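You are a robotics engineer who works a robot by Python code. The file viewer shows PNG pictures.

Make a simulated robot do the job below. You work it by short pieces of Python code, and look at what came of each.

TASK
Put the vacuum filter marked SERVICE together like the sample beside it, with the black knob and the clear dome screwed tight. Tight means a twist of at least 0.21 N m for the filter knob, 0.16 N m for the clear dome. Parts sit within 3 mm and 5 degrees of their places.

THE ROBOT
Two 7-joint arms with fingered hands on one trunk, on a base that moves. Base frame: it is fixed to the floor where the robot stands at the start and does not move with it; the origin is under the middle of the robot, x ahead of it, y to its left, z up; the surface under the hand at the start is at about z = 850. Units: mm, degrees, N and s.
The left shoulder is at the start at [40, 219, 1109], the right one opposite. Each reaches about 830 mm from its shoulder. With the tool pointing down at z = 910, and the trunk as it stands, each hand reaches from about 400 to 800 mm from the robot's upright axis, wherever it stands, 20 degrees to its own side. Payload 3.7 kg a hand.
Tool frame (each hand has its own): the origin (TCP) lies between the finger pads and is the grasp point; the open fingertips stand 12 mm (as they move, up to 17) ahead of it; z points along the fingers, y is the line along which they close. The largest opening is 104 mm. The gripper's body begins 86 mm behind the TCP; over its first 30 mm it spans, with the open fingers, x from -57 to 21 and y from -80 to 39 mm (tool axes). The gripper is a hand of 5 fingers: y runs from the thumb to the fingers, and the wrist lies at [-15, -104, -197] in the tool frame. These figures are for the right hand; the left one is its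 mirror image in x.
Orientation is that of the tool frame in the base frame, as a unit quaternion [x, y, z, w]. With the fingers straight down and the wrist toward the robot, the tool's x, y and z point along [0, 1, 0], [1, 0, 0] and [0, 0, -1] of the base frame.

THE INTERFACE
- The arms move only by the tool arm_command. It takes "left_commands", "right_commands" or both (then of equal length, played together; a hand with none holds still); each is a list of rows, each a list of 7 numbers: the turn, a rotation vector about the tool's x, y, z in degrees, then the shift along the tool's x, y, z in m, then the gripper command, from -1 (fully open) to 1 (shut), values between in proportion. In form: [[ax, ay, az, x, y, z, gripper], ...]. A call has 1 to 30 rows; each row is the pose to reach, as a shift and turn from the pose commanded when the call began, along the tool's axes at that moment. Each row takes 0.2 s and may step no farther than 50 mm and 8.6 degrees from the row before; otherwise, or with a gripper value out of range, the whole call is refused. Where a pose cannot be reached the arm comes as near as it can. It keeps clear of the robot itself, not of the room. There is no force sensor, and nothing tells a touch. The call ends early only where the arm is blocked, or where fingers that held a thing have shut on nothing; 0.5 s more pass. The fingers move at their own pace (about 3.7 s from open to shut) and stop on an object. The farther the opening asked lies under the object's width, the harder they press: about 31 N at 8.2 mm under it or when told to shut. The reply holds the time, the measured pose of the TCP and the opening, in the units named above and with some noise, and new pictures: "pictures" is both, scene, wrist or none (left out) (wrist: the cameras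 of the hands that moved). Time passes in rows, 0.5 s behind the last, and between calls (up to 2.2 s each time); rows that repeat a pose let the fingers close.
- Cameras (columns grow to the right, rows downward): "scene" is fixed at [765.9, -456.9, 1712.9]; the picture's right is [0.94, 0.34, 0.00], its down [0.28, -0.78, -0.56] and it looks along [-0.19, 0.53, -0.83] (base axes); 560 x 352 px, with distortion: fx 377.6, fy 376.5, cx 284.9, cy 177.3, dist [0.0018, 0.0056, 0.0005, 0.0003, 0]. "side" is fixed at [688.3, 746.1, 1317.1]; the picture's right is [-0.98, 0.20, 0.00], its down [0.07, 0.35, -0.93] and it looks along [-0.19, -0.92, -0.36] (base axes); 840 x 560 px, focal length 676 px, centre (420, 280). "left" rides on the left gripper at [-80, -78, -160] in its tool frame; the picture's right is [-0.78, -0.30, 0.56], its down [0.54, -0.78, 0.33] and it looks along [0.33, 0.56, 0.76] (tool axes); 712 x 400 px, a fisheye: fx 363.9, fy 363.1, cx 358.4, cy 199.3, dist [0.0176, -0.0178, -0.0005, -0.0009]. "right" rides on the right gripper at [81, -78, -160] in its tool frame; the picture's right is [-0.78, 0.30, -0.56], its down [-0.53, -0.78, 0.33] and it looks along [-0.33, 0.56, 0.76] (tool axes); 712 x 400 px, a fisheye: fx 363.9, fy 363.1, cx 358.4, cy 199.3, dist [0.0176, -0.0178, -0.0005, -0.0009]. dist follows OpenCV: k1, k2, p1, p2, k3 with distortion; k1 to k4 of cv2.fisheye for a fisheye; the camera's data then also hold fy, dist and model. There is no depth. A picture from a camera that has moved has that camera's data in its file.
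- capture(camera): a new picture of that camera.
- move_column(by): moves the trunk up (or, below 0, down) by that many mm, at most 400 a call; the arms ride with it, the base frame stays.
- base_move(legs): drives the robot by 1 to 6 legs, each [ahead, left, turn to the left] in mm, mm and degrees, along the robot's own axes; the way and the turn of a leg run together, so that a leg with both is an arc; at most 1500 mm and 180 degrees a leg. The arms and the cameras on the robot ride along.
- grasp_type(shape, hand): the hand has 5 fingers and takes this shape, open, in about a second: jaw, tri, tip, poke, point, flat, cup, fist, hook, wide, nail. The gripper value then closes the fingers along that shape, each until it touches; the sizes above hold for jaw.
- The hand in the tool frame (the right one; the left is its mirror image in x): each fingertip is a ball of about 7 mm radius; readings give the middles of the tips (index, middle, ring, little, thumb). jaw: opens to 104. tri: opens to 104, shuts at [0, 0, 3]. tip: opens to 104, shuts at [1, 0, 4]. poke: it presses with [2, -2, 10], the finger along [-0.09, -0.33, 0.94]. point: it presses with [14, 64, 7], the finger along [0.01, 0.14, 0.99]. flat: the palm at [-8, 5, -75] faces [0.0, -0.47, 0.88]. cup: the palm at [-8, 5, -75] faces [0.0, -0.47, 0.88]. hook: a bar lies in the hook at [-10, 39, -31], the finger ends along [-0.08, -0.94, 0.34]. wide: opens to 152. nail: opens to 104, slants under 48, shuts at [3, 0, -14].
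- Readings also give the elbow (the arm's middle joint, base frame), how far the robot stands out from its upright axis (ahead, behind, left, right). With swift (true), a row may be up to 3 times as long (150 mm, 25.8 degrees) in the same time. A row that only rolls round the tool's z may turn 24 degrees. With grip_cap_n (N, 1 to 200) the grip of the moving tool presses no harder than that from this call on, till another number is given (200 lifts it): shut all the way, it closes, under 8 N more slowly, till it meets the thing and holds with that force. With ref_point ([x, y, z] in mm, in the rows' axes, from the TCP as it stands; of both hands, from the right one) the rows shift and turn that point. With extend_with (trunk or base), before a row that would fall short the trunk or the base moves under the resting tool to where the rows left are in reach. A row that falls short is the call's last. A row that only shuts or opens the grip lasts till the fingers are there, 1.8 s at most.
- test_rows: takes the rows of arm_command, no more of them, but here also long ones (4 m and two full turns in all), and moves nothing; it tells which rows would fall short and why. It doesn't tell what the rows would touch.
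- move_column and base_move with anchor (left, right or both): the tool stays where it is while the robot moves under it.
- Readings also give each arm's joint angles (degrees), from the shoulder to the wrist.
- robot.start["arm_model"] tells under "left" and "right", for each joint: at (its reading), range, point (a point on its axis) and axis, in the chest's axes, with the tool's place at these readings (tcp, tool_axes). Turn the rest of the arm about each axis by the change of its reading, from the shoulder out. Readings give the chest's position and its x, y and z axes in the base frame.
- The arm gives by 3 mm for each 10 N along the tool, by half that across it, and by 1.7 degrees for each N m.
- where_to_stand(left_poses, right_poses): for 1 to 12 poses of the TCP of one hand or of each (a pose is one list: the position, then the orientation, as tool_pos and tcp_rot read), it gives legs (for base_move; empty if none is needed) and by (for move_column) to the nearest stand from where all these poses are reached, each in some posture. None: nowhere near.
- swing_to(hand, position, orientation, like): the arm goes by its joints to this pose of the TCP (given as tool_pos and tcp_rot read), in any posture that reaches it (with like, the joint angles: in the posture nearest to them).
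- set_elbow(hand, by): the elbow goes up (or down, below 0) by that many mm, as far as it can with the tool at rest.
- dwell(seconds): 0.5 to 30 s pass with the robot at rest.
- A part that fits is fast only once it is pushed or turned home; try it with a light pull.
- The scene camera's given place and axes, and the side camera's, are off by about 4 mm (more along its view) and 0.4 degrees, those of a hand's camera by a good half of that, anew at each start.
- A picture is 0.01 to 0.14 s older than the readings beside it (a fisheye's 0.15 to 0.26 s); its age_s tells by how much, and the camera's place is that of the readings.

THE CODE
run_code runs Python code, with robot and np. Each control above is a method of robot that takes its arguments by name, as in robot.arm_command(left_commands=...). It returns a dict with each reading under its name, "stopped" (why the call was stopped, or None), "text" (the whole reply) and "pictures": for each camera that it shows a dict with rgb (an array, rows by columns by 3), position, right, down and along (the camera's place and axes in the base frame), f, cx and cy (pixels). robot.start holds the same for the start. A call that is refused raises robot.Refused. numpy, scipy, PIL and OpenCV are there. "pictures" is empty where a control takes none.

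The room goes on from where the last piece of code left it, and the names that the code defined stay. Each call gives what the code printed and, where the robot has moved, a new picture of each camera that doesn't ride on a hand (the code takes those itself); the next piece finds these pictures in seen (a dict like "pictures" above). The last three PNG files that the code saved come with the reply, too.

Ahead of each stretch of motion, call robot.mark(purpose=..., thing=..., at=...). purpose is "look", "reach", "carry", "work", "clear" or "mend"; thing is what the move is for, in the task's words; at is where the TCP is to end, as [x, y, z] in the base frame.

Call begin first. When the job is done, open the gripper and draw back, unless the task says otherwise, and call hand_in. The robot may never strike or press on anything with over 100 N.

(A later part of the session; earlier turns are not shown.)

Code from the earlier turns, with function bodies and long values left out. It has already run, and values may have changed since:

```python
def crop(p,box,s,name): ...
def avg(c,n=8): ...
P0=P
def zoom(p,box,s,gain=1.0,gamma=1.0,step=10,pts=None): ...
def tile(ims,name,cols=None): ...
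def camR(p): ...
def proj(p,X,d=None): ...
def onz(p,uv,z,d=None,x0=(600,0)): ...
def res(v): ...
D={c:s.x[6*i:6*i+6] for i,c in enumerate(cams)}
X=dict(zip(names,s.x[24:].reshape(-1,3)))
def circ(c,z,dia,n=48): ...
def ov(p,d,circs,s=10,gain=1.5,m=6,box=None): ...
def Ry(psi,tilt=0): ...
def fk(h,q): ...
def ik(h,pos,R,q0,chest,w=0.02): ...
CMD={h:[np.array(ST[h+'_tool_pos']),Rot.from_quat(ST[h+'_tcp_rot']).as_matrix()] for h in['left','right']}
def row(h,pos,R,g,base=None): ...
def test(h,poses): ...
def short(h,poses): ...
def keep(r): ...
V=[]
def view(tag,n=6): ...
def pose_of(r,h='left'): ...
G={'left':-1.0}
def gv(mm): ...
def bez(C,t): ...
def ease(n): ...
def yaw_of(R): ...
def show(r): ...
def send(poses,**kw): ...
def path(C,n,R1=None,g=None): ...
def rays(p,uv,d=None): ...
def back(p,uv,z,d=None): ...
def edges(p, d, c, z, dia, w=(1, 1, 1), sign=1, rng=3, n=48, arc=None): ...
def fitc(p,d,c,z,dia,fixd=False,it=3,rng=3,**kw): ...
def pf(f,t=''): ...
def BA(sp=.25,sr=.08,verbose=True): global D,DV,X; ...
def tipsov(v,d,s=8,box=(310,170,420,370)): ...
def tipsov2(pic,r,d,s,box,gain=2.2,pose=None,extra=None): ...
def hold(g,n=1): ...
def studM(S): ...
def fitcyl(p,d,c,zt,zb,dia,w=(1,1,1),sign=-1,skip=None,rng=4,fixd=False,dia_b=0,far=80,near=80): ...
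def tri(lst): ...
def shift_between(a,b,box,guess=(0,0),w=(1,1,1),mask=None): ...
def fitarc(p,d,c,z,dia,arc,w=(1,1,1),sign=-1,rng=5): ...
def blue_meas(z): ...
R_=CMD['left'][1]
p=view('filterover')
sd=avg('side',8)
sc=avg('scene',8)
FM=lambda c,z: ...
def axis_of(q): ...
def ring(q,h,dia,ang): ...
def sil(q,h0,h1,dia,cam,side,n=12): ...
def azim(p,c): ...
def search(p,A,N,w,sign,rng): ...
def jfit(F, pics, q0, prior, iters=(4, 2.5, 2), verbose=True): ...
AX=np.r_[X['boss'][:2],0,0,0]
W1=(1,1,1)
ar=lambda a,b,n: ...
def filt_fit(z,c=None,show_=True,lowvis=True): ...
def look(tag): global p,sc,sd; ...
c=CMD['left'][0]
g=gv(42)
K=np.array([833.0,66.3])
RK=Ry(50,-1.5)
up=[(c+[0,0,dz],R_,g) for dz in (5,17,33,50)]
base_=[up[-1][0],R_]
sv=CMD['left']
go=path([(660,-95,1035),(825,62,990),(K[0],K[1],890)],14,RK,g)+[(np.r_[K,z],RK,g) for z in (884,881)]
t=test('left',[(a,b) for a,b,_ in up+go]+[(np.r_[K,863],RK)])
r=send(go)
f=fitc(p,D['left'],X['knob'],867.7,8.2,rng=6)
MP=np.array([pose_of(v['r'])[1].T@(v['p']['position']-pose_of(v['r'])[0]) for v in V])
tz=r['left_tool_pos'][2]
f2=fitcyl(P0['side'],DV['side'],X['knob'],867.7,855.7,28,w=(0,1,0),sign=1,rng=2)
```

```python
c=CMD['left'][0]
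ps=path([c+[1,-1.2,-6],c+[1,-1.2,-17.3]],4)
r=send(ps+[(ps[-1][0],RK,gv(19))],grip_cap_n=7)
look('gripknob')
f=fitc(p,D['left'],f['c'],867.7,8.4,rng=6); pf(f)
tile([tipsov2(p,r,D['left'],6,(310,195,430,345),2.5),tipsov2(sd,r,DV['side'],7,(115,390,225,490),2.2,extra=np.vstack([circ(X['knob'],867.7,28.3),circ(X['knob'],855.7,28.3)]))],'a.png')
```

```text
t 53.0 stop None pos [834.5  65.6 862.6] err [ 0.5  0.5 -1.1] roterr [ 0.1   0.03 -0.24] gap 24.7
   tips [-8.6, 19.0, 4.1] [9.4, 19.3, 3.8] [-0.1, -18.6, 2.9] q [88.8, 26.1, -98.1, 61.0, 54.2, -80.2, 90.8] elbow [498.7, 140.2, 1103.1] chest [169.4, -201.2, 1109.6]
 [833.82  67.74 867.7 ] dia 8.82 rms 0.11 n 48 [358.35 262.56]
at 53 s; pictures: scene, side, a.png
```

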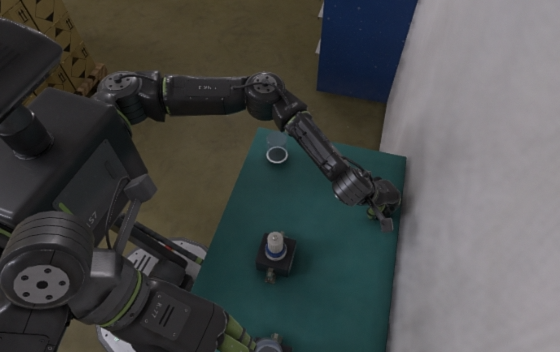

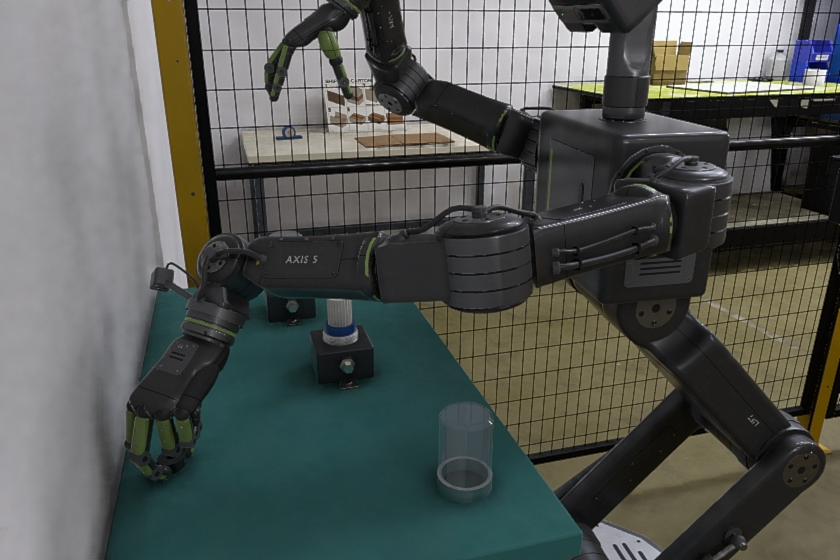

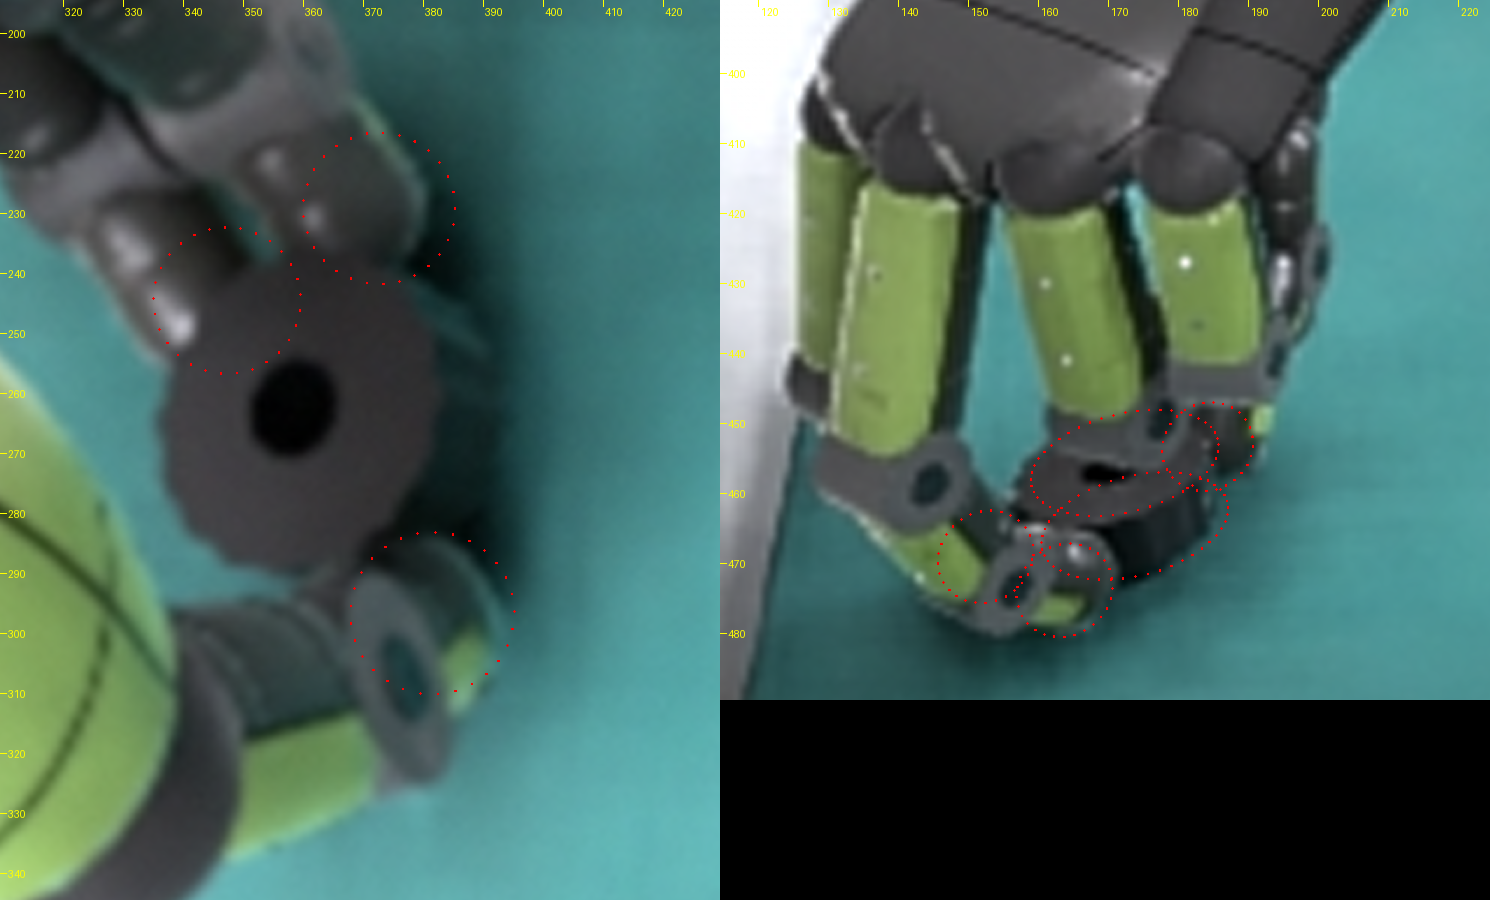

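```python
robot.mark(purpose='carry',thing='black filter knob',at=[626,-131,987])
c=CMD['left'][0]; g=G['left']
ps=[(c+[0,0,4],RK,g),(c+[-1,0,14],RK,g)]
for t in ease(16):
    tt=np.clip((t-.15)/.8,0,1); ps.append((bez([c+[-1,0,14],(815,55,1000),(625.8,-130.7,1075),(625.8,-130.7,1006)],t),Ry(50*(1-tt),-1.5),g))
ps+=[(np.array([625.8,-130.7,z]),R_,g) for z in (999,994.5)]
print(test('left',[(p_,R) for p_,R,g in ps]).split('\n')[0]); print(np.array([q[0] for q in ps])[-8:])
r=send(ps)
look('knobover')
f=fitc(p,D['left'],X['boss'],1001,8.6,rng=6); pf(f)
KM=lambda c,z:[(c,z,8.5),(c,z,28.3),(c,z-12,28.3),(X['boss'],978.7,7)]
tile([zoom(p,(310,200,470,340),5,1.8),ov(sd,DV['side'],KM(X['boss'],1001),10,2,box=(310,250,370,320)),zoom(sc,(258,215,292,265),12,2)],'a.png')
```

```text
every row is in reach
[[ 656.47 -100.72 1032.29]
 [ 642.55 -114.31 1029.99]
 [ 633.4  -123.26 1024.83]
 [ 628.35 -128.2  1018.18]
 [ 626.24 -130.27 1011.48]
 [ 625.8  -130.7  1006.  ]
 [ 625.8  -130.7   999.  ]
 [ 625.8  -130.7   994.5 ]]
t 57.4 stop None pos [ 625.7 -129.6  994.5] err [-0.1  1.1  0. ] roterr [-0.33  0.04  0.16] gap 24.4
   tips [-8.9, 18.4, 3.3] [8.6, 17.7, 4.9] [-1.2, -20.0, 2.5] q [103.5, 33.2, -88.3, 118.7, 65.8, -89.4, 85.6] elbow [474.6, 178.6, 1172.8] chest [168.5, -200.4, 1107.1]
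 [ 627.2  -129.41 1001.  ] dia 8.59 rms 0.21 n 48 [358.63 262.96]
at 57 s; pictures: scene, side, a.png
```

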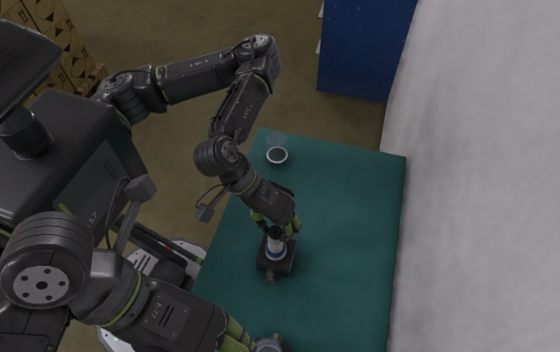

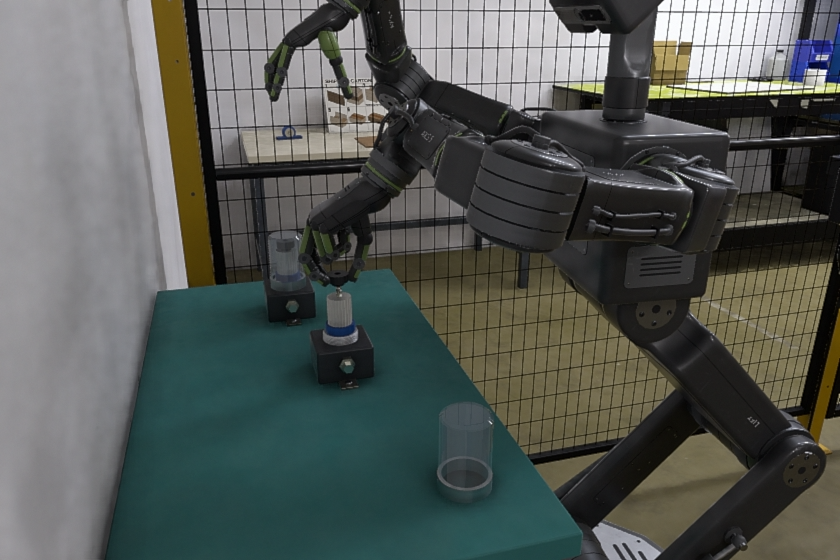

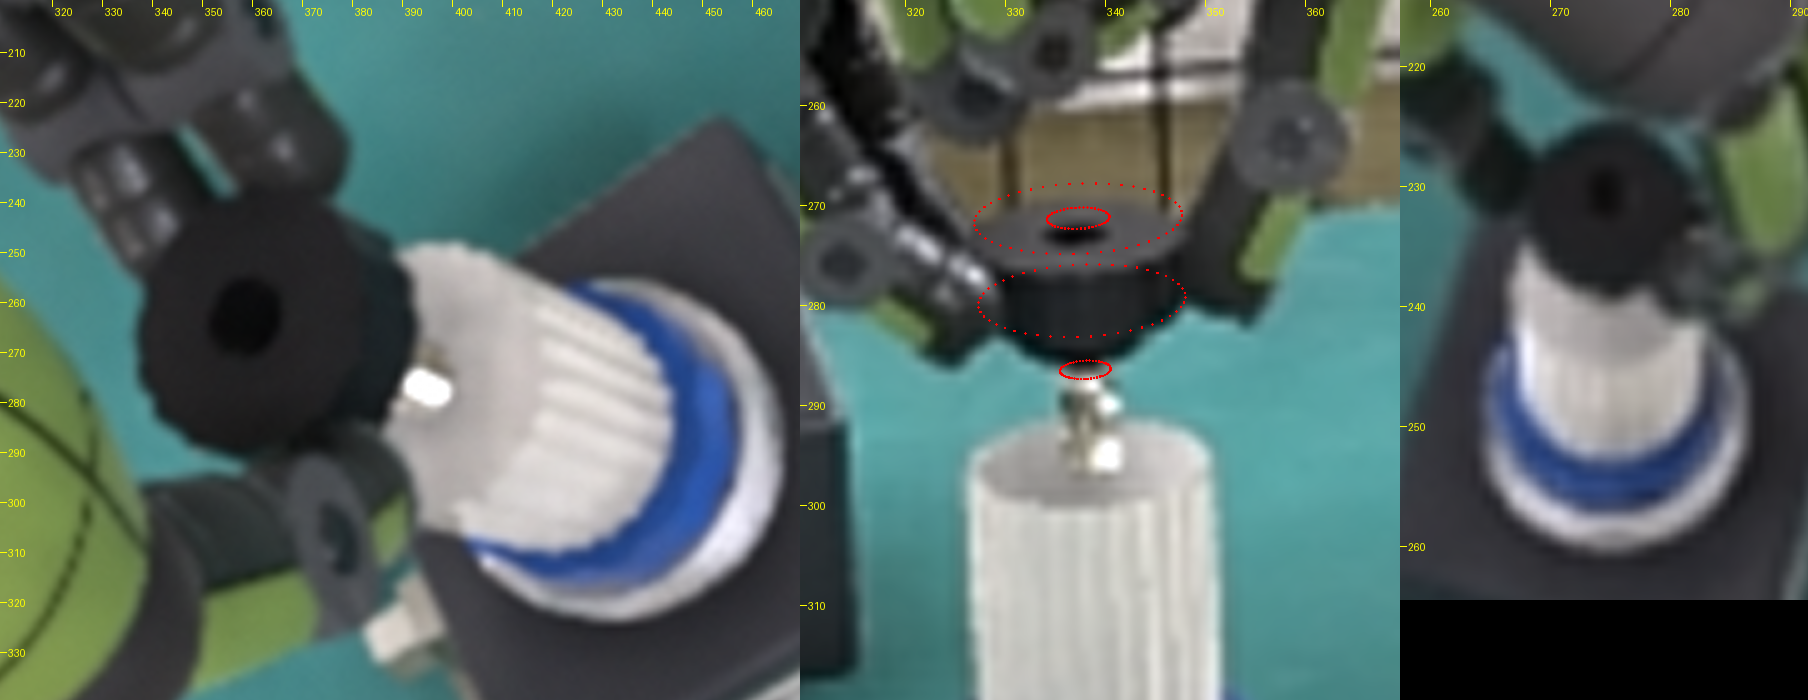

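```python
def knob_fit(z,psi=0,verbose=True,pic=True):
    pics={'left':(p,D['left']),'side':(sd,DV['side']),'scene':(sc,DV['scene'])}; al=azim(p,AX); as_=azim(sd,AX); ac=azim(sc,AX)
    F=[('hole','left',lambda q:ring(q,0,8.6,ar(0,345,24)),W1,1,.4),
       ('toprim','left',lambda q:ring(q,0,28.3,ar(al+5,al+75,16)),(0,1,0),1,.4),
       ('botrim','left',lambda q:ring(q,-12,28.3,ar(al+170,al+260,20)),(0,1,0),1,.4),
       ('boss','left',lambda q:ring(AX,900.7,49.2,ar(al+100,al+260,30)),(1,0,0),-1,.4),
       ('filtbot','left',lambda q:ring(AX,925,33.5,ar(al+105,al+255,24)),(1,0,0),-1,.8),
       ('hole','side',lambda q:ring(q,0,8.5,ar(0,330,12)),W1,1,.3),
       ('toprim','side',lambda q:ring(q,0,28.3,ar(as_+125,as_+235,12)),W1,-1,.3),
       ('toprimfar','side',lambda q:ring(q,0,28.3,ar(as_-50,as_+50,12)),(1,.3,-1),1,.6),
       ('hole','scene',lambda q:ring(q,0,7.8,ar(0,330,12)),W1,1,.5)]
    q,pts=jfit(F,pics,np.r_[AX[:2],z,0,0],[5,5,5,2,2],verbose=verbose)
    print('top off',q[:2]-AX[:2],'bottom off',(q[:3]-16*axis_of(q))[:2]-AX[:2])
    if pic: tile([zoom(p,(310,200,480,340),5,2,pts=pts['left']),zoom(sd,(315,250,365,320),10,2,pts=pts['side']),zoom(sc,(258,215,292,265),12,2.5,pts=pts['scene'])],'a.png')
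    return q
q=knob_fit(999.5)
fh=fitarc(sd,DV['side'],q,q[2]-16,20,[(35,130)],w=(0,1,0),sign=1,rng=2); pf(fh,'hub')
chest=np.array(r['chest position'])+[2,0,-2]
for a in range(0,-181,-30): print(a, end=' ')
print(test('left',[([626,-131,985],Ry(a,-1.5)) for a in list(range(0,-181,-15))+list(range(-160,101,20))]))
```

```text
q [ 626.69 -129.28  999.2    -0.71    0.61   -1.28   -0.69   -0.43] 
sd [0.15 0.19 0.15 0.72 0.78 0.28 0.26 0.74]
   hole left 24 bias 0.06 rms 0.39
   toprim left 16 bias 0.22 rms 0.38
   botrim left 20 bias -0.19 rms 0.38
   boss left 28 bias -0.05 rms 0.42
   filtbot left 24 bias 0.16 rms 0.21
   hole side 12 bias -0.01 rms 0.09
   toprim side 12 bias 0.15 rms 0.18
   toprimfar side 12 bias 0.08 rms 0.39
   hole scene 12 bias -0.11 rms 0.36
top off [0.65 1.59] bottom off [0.85 1.43]
hub [ 626.31 -130.77  983.2 ] dia 20.00 rms 1.57 n 25 [337.75 283.54]
0 -30 -60 -90 -120 -150 -180 every row is in reach
left fingertips at the last pose, as now bent (base frame): [[632.0, -112.0, 982.0], [614.0, -115.0, 982.0], [603.0, -141.0, 1052.0], [591.0, -145.0, 1057.0], [630.0, -151.0, 982.0]]
at 57 s; pictures: scene, side, a.png
```

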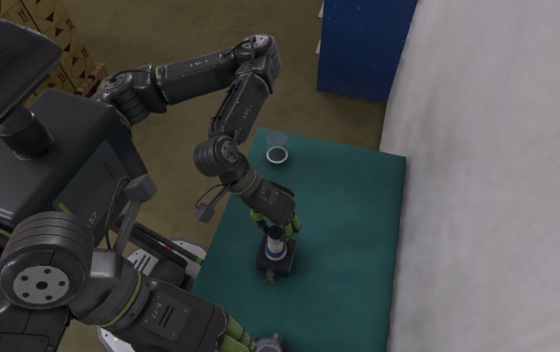

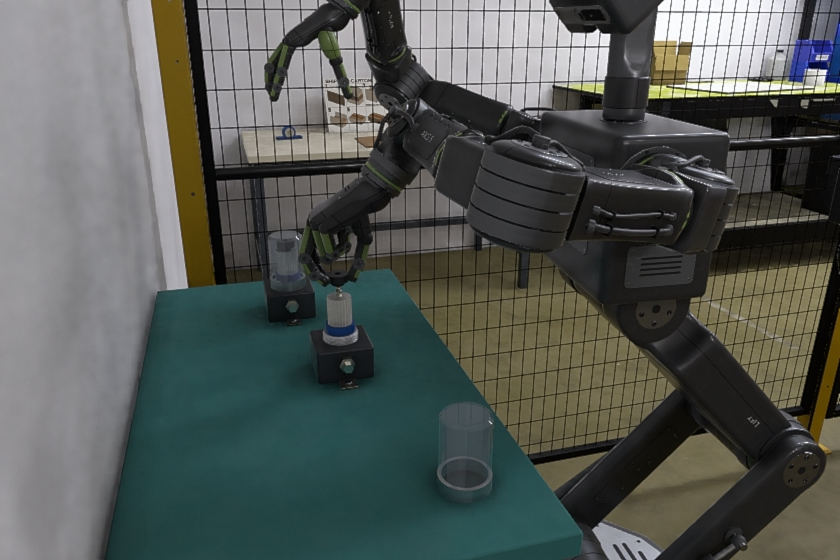

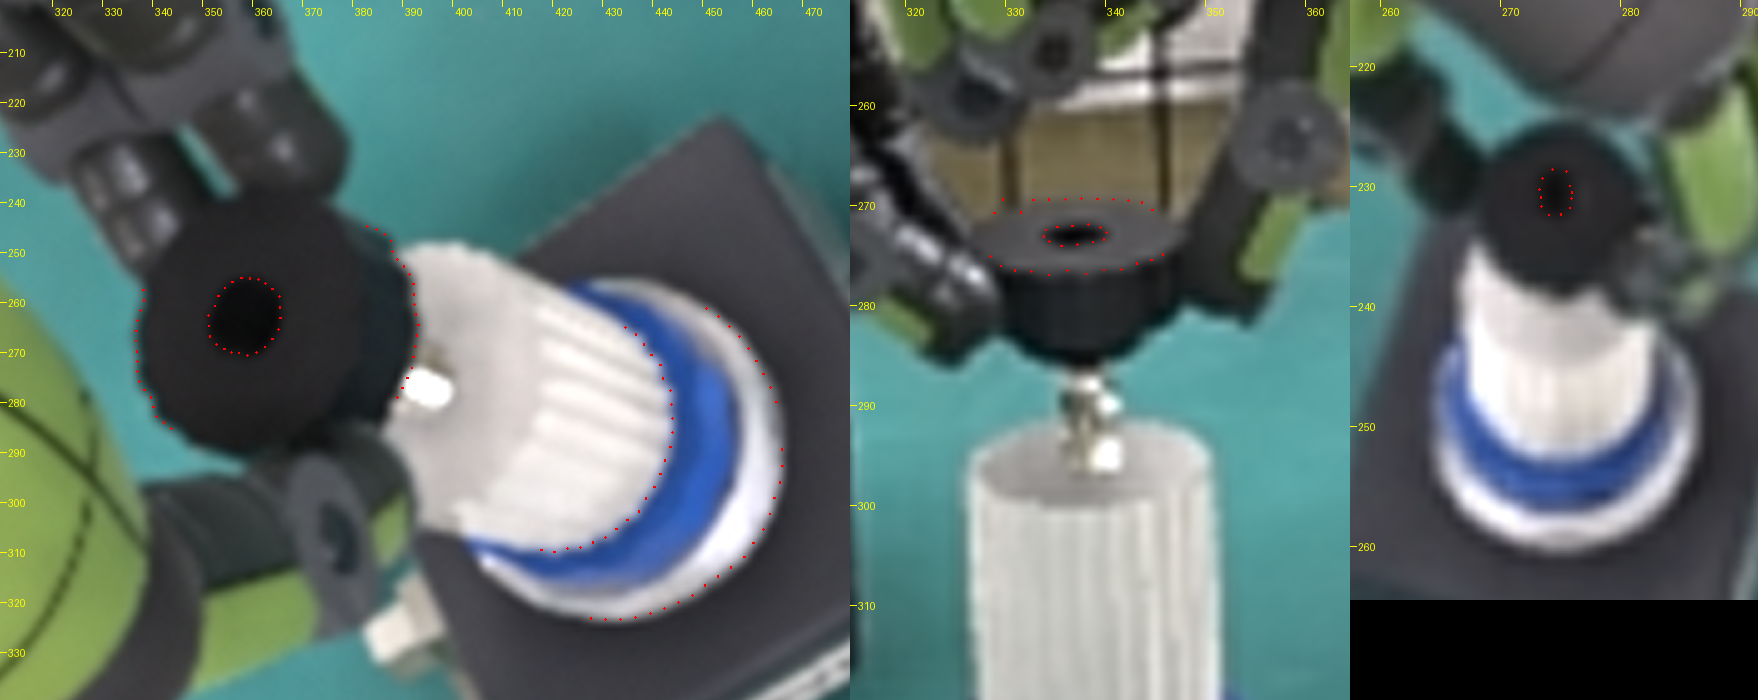

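```python
c=CMD['left'][0]
r=send([(c+d,R_,g) for d in ([-.4,-1,-.8],[-.5,-1.3,-2.5],[-.5,-1.3,-4.5],[-.5,-1.3,-6.5])])
look('knobon'); q=knob_fit(993)
```

```text
t 58.5 stop None pos [ 626.1 -133.5  990.6] err [ 0.8 -1.5  2.6] roterr [-0.33  0.04  0.16] gap 24.4
   tips [-8.9, 18.4, 3.3] [8.6, 17.7, 4.9] [-1.2, -20.0, 2.5] q [102.9, 32.7, -88.7, 118.9, 65.0, -89.3, 86.3] elbow [473.8, 174.6, 1170.2] chest [168.3, -200.4, 1107.1]
q [ 626.6  -132.35  993.87   -0.18   -0.22   -0.34   -1.22   -0.18] 
sd [0.17 0.19 0.15 0.73 0.75 0.28 0.26 0.77]
   hole left 24 bias 0.08 rms 0.40
   toprim left 16 bias 0.19 rms 0.40
   botrim left 20 bias -0.37 rms 0.31
   boss left 30 bias 0.00 rms 0.37
   filtbot left 24 bias 0.01 rms 0.28
   hole side 12 bias -0.05 rms 0.12
   toprim side 12 bias 0.12 rms 0.17
   toprimfar side 11 bias 0.04 rms 0.33
   hole scene 7 bias -0.43 rms 0.86
top off [ 0.56 -1.48] bottom off [ 0.61 -1.42]
at 59 s; pictures: scene, side, a.png
```

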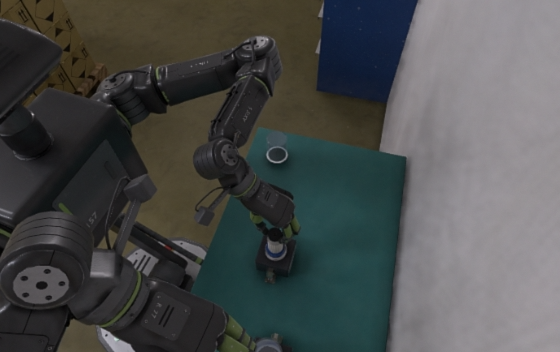

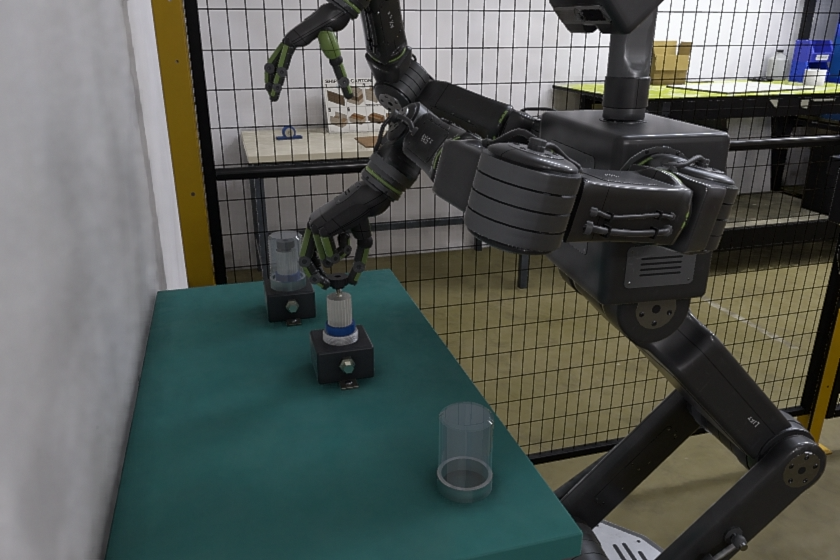

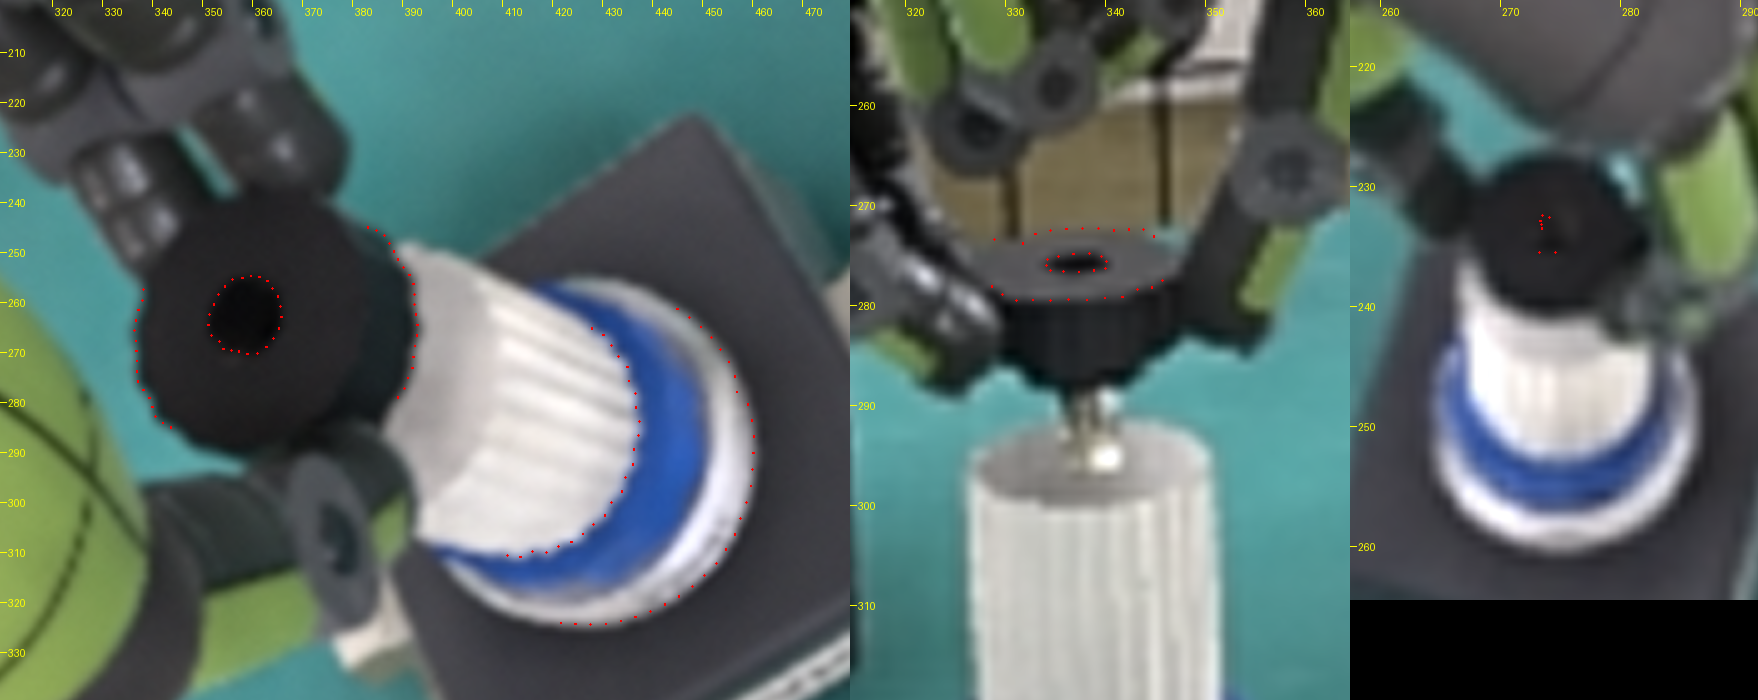

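```python
c=CMD['left'][0]
r=send([(c+d,R_,g) for d in ([-.2,.6,-.5],[-.2,.7,-1.7],[-.2,.7,-3])])
look('knobon2'); q=knob_fit(991)
f=fitc(p,D['left'],q,q[2],8.6,rng=4); pf(f)
```

```text
t 59.4 stop None pos [ 624.  -131.8  986.6] err [-1.1 -0.5  1.6] roterr [-0.33  0.04  0.16] gap 24.4
   tips [-8.9, 18.4, 3.3] [8.6, 17.7, 4.9] [-1.2, -20.0, 2.5] q [102.6, 33.0, -88.9, 119.3, 64.6, -89.2, 86.5] elbow [474.8, 174.9, 1167.2] chest [168.5, -200.5, 1107.1]
q [ 625.66 -130.9   990.9    -0.64    1.18   -1.33   -0.81   -0.08] 
sd [0.16 0.18 0.15 0.74 0.81 0.28 0.27 0.74]
   hole left 24 bias 0.10 rms 0.27
   toprim left 16 bias 0.14 rms 0.32
   botrim left 20 bias -0.35 rms 0.36
   boss left 29 bias 0.03 rms 0.34
   filtbot left 24 bias 0.15 rms 0.26
   hole side 12 bias -0.06 rms 0.13
   toprim side 12 bias 0.16 rms 0.21
   toprimfar side 1 bias 0.07 rms 0.56
   hole scene 12 bias -0.13 rms 0.27
top off [-0.37 -0.03] bottom off [-0.19 -0.36]
 [ 627.04 -130.14  990.9 ] dia 8.72 rms 0.15 n 48 [358.55 263.06]
at 59 s; pictures: scene, side, a.png
```

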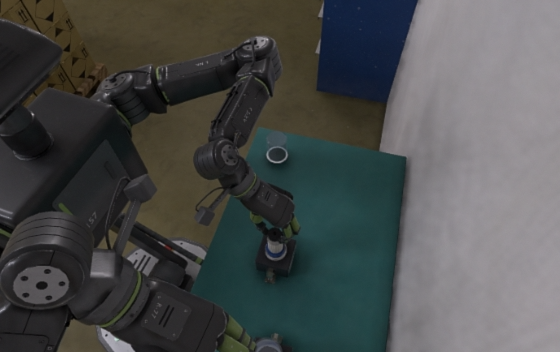

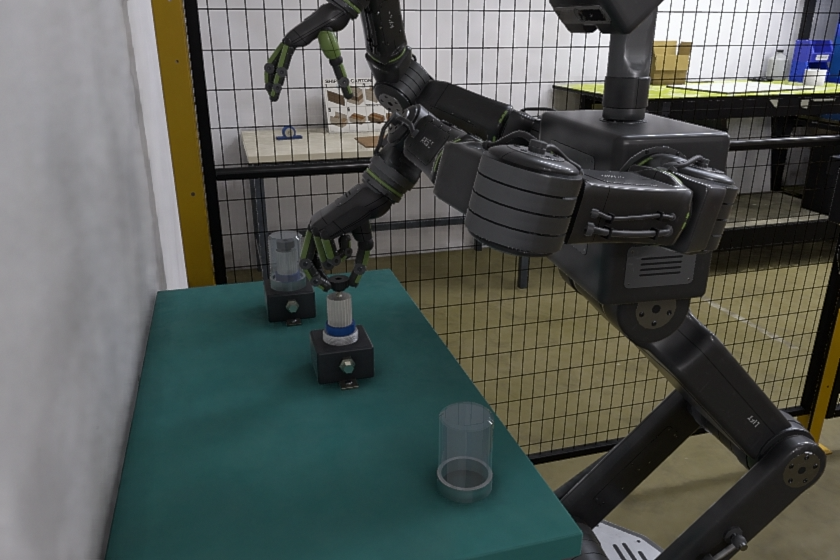

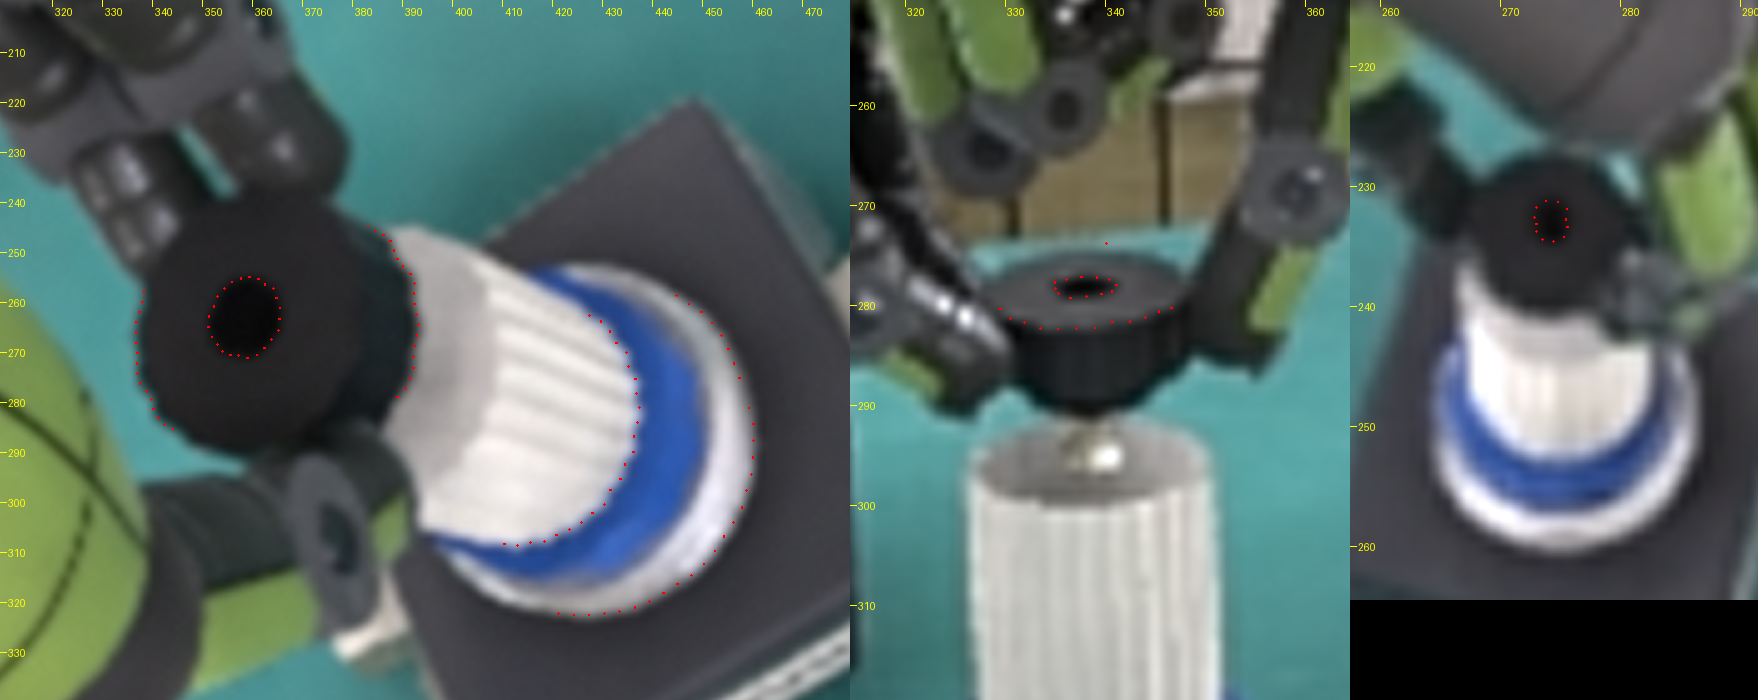

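```python
c=CMD['left'][0]
r=send([(c+d,R_,g) for d in ([.1,0,-1.2],[.1,0,-2.4],[.1,0,-3.6])])
look('knobon3'); q=knob_fit(988,verbose=False)
f=fitc(p,D['left'],q,q[2],8.6,rng=4); pf(f)
```

```text
t 60.2 stop None pos [ 624.4 -130.6  981.2] err [-0.8  0.7 -0.2] roterr [-0.17 -0.12  0.32] gap 24.4
   tips [-9.2, 19.2, 4.7] [8.6, 17.7, 4.9] [-1.0, -18.9, 1.9] q [102.1, 33.1, -89.2, 119.7, 63.8, -89.0, 87.0] elbow [476.0, 174.5, 1166.5] chest [169.0, -200.5, 1107.1]
q [ 625.94 -130.01  986.13   -0.72    1.13   -0.1     0.42    0.21] 
sd [0.17 0.18 0.15 0.84 0.83 0.26 0.25 0.7 ]
top off [-0.1   0.86] bottom off [0.1  0.54]
 [ 625.56 -130.45  986.13] dia 8.58 rms 0.55 n 43 [358.25 263.43]
at 60 s; pictures: scene, side, a.png
```

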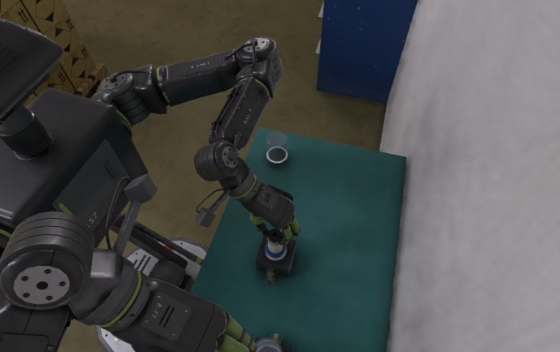

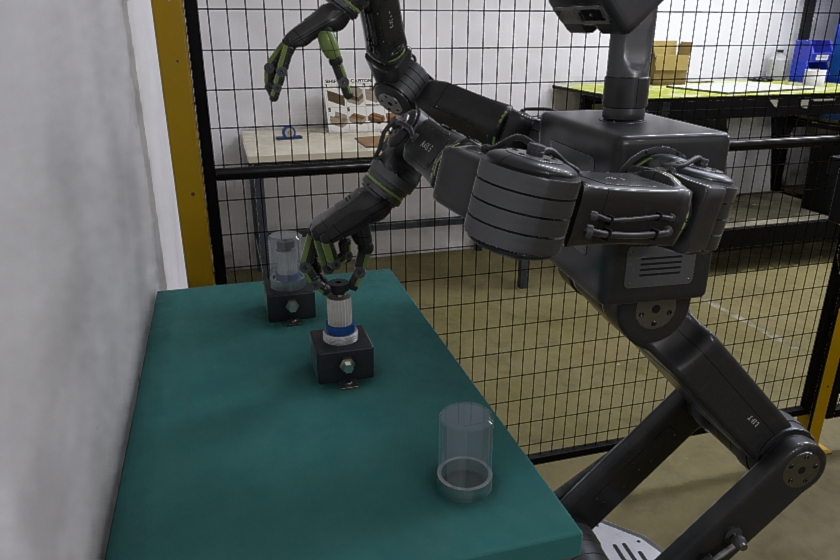

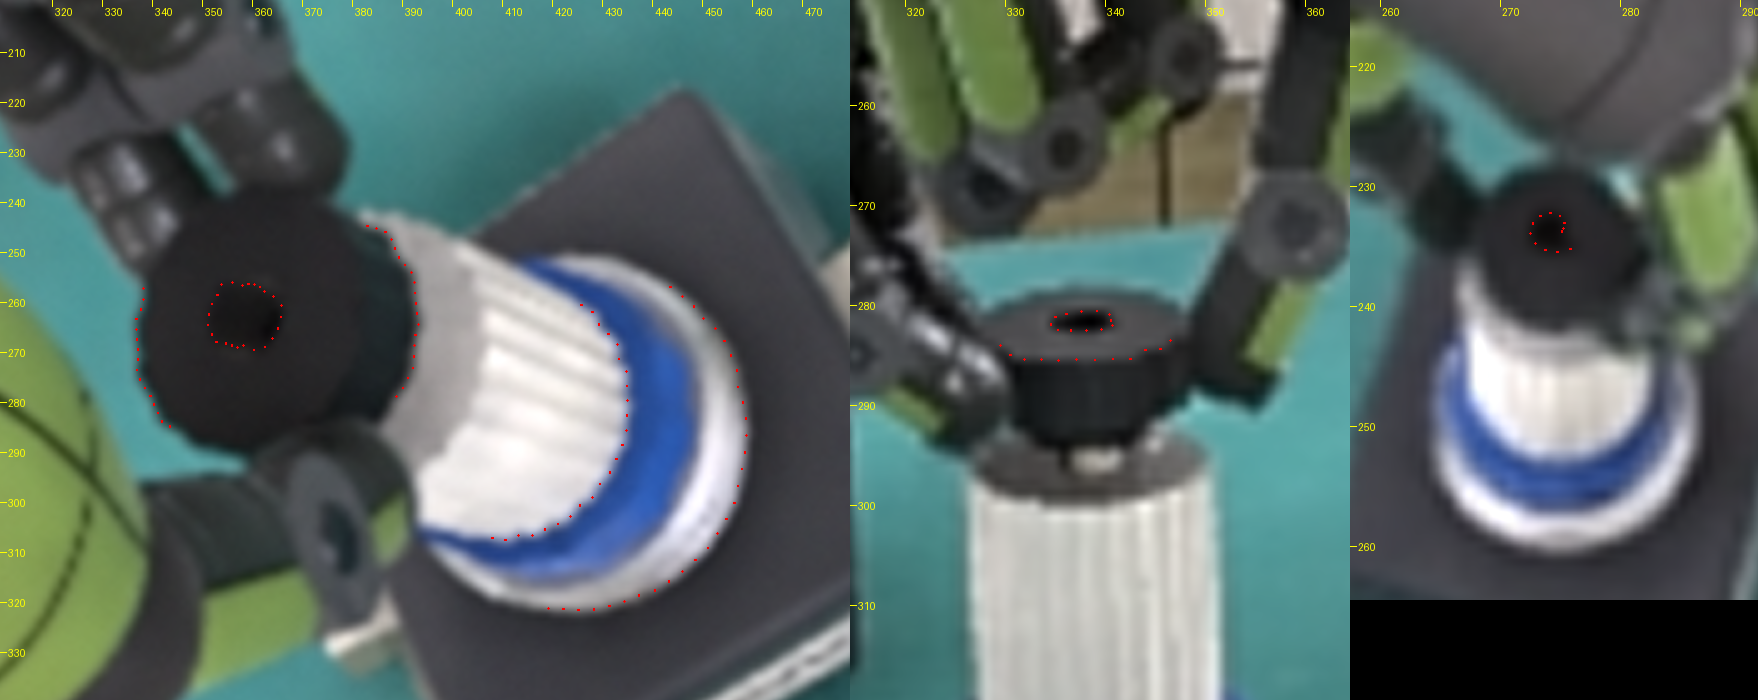

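```python
c=CMD['left'][0]
r=send([(c+d,R_,g) for d in ([0,-.1,-1.3],[0,-.2,-2.6],[0,-.2,-3.8])])
look('knobon4'); q=knob_fit(983.5,verbose=False)
print('knob shift in hand picture',shift_between(V[-2]['p'],p,(333,255,345,285)),shift_between(V[-2]['p'],p,(384,248,397,280)))
```

```text
t 60.9 stop None pos [ 624.3 -131.6  981.7] err [-0.9 -0.1  4.1] roterr [-0.25 -0.2   0.32] gap 23.1
   tips [-9.3, 17.9, 3.8] [8.6, 17.7, 4.9] [-1.3, -18.9, 2.3] q [101.9, 33.1, -89.3, 119.6, 63.5, -88.9, 87.0] elbow [475.4, 176.4, 1164.3] chest [168.1, -200.5, 1107.1]
q [ 625.92 -130.59  985.84   -2.3     0.77   -0.93   -1.28    1.59] 
sd [0.18 0.2  0.16 0.86 0.85 0.32 0.3  0.89]
top off [-0.11  0.28] bottom off [0.53 0.07]
knob shift in hand picture [-0.81 -0.62] [-0.57 -0.19]
at 61 s; pictures: scene, side, a.png
```

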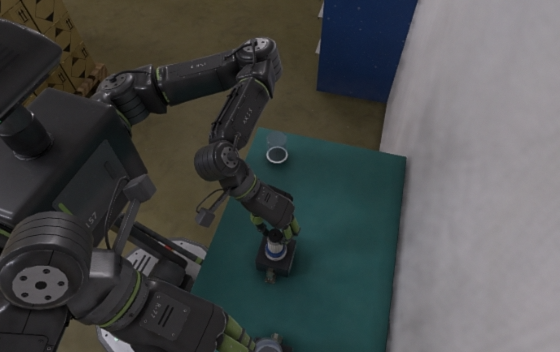

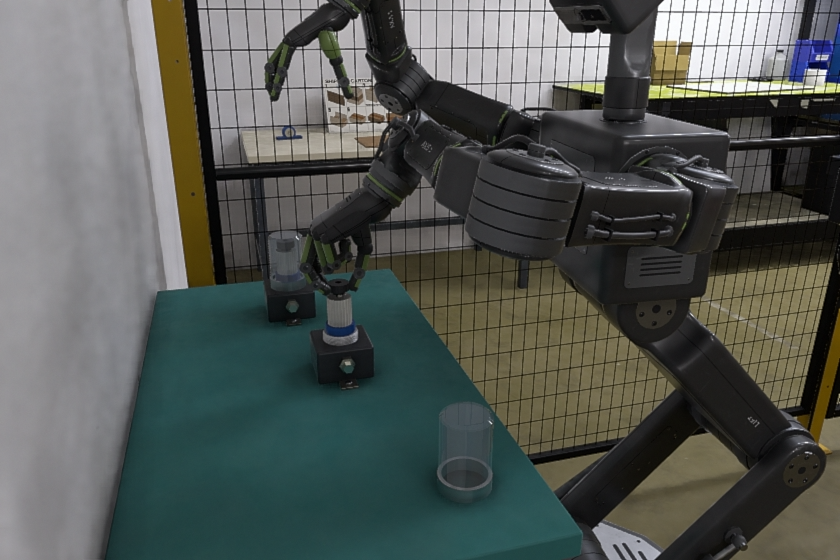

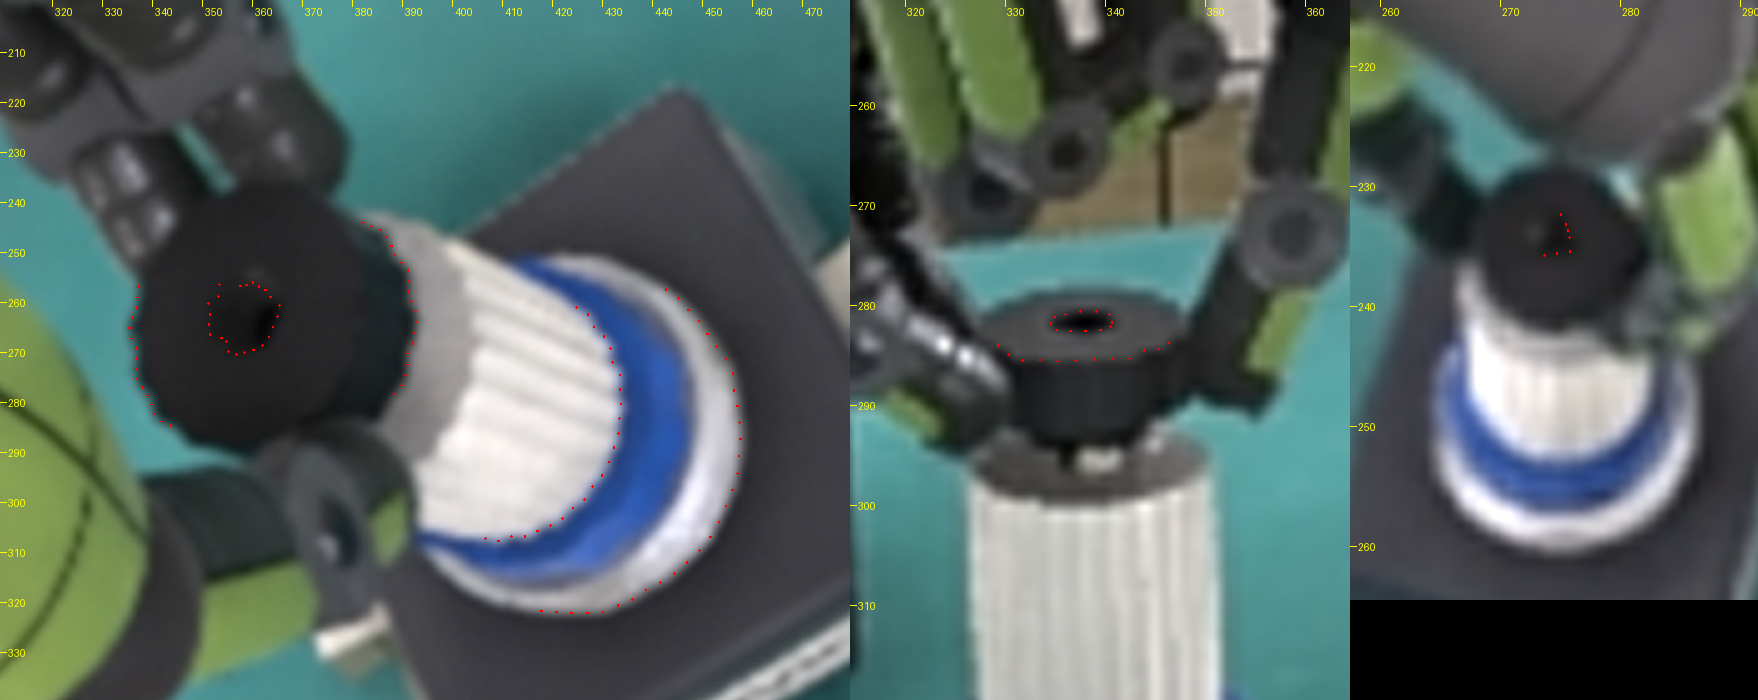

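```python
AXC=np.array([626.4,-131.6])
def turn_poses(a0,a1,z0,z1,off,g,tilt=-1.5,step=8.0):
    n=int(np.ceil(abs(a1-a0)/step)); out=[]
    for i in range(1,n+1):
        a=a0+(a1-a0)*i/n; R=Ry(a,tilt); o=Ry(a)@np.r_[off,0]
        out.append((np.r_[AXC-o[:2],z0+(z1-z0)*i/n],R,g))
    return out
robot.mark(purpose='work',thing='black filter knob',at=[626.4,-131.6,978])
r=send(turn_poses(0,-80,978.8,978.5,(-.2,1.2),g))
look('turn1a')
def knob_side(z=985):
    f=fitc(sd,DV['side'],AX,z,8.4,fixd=True,rng=2); o,W=rays(sd,f['uv'],DV['side']); h=o+W[0]*(AX[1]-o[1])/W[0][1]; print('knob top by side',h,'rms',f['rms']); return h[2]
zk=knob_side()
def kpic(z): tile([zoom(p,(310,200,470,340),5,2),ov(sd,DV['side'],KM(X['boss'],z)[:3],10,2,box=(310,250,370,320)),zoom(sc,(258,215,292,265),12,2)],'a.png')
kpic(985.85)
```

```text
t 63.2 stop None pos [ 626.4 -130.3  982.5] err [0.01 0.08 4.  ] roterr [-0.13  0.23 -0.36] gap 23.0
   tips [-9.3, 17.9, 3.8] [8.6, 17.7, 4.9] [-0.1, -20.7, 3.0] q [92.3, 41.8, -80.3, 100.2, 108.4, -64.8, -23.3] elbow [455.1, 217.5, 1124.7] chest [168.5, -200.1, 1106.8]
knob top by side [ 625.66 -130.87  986.4 ] rms 1.8151112183349418
at 63 s; pictures: scene, side, a.png
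```

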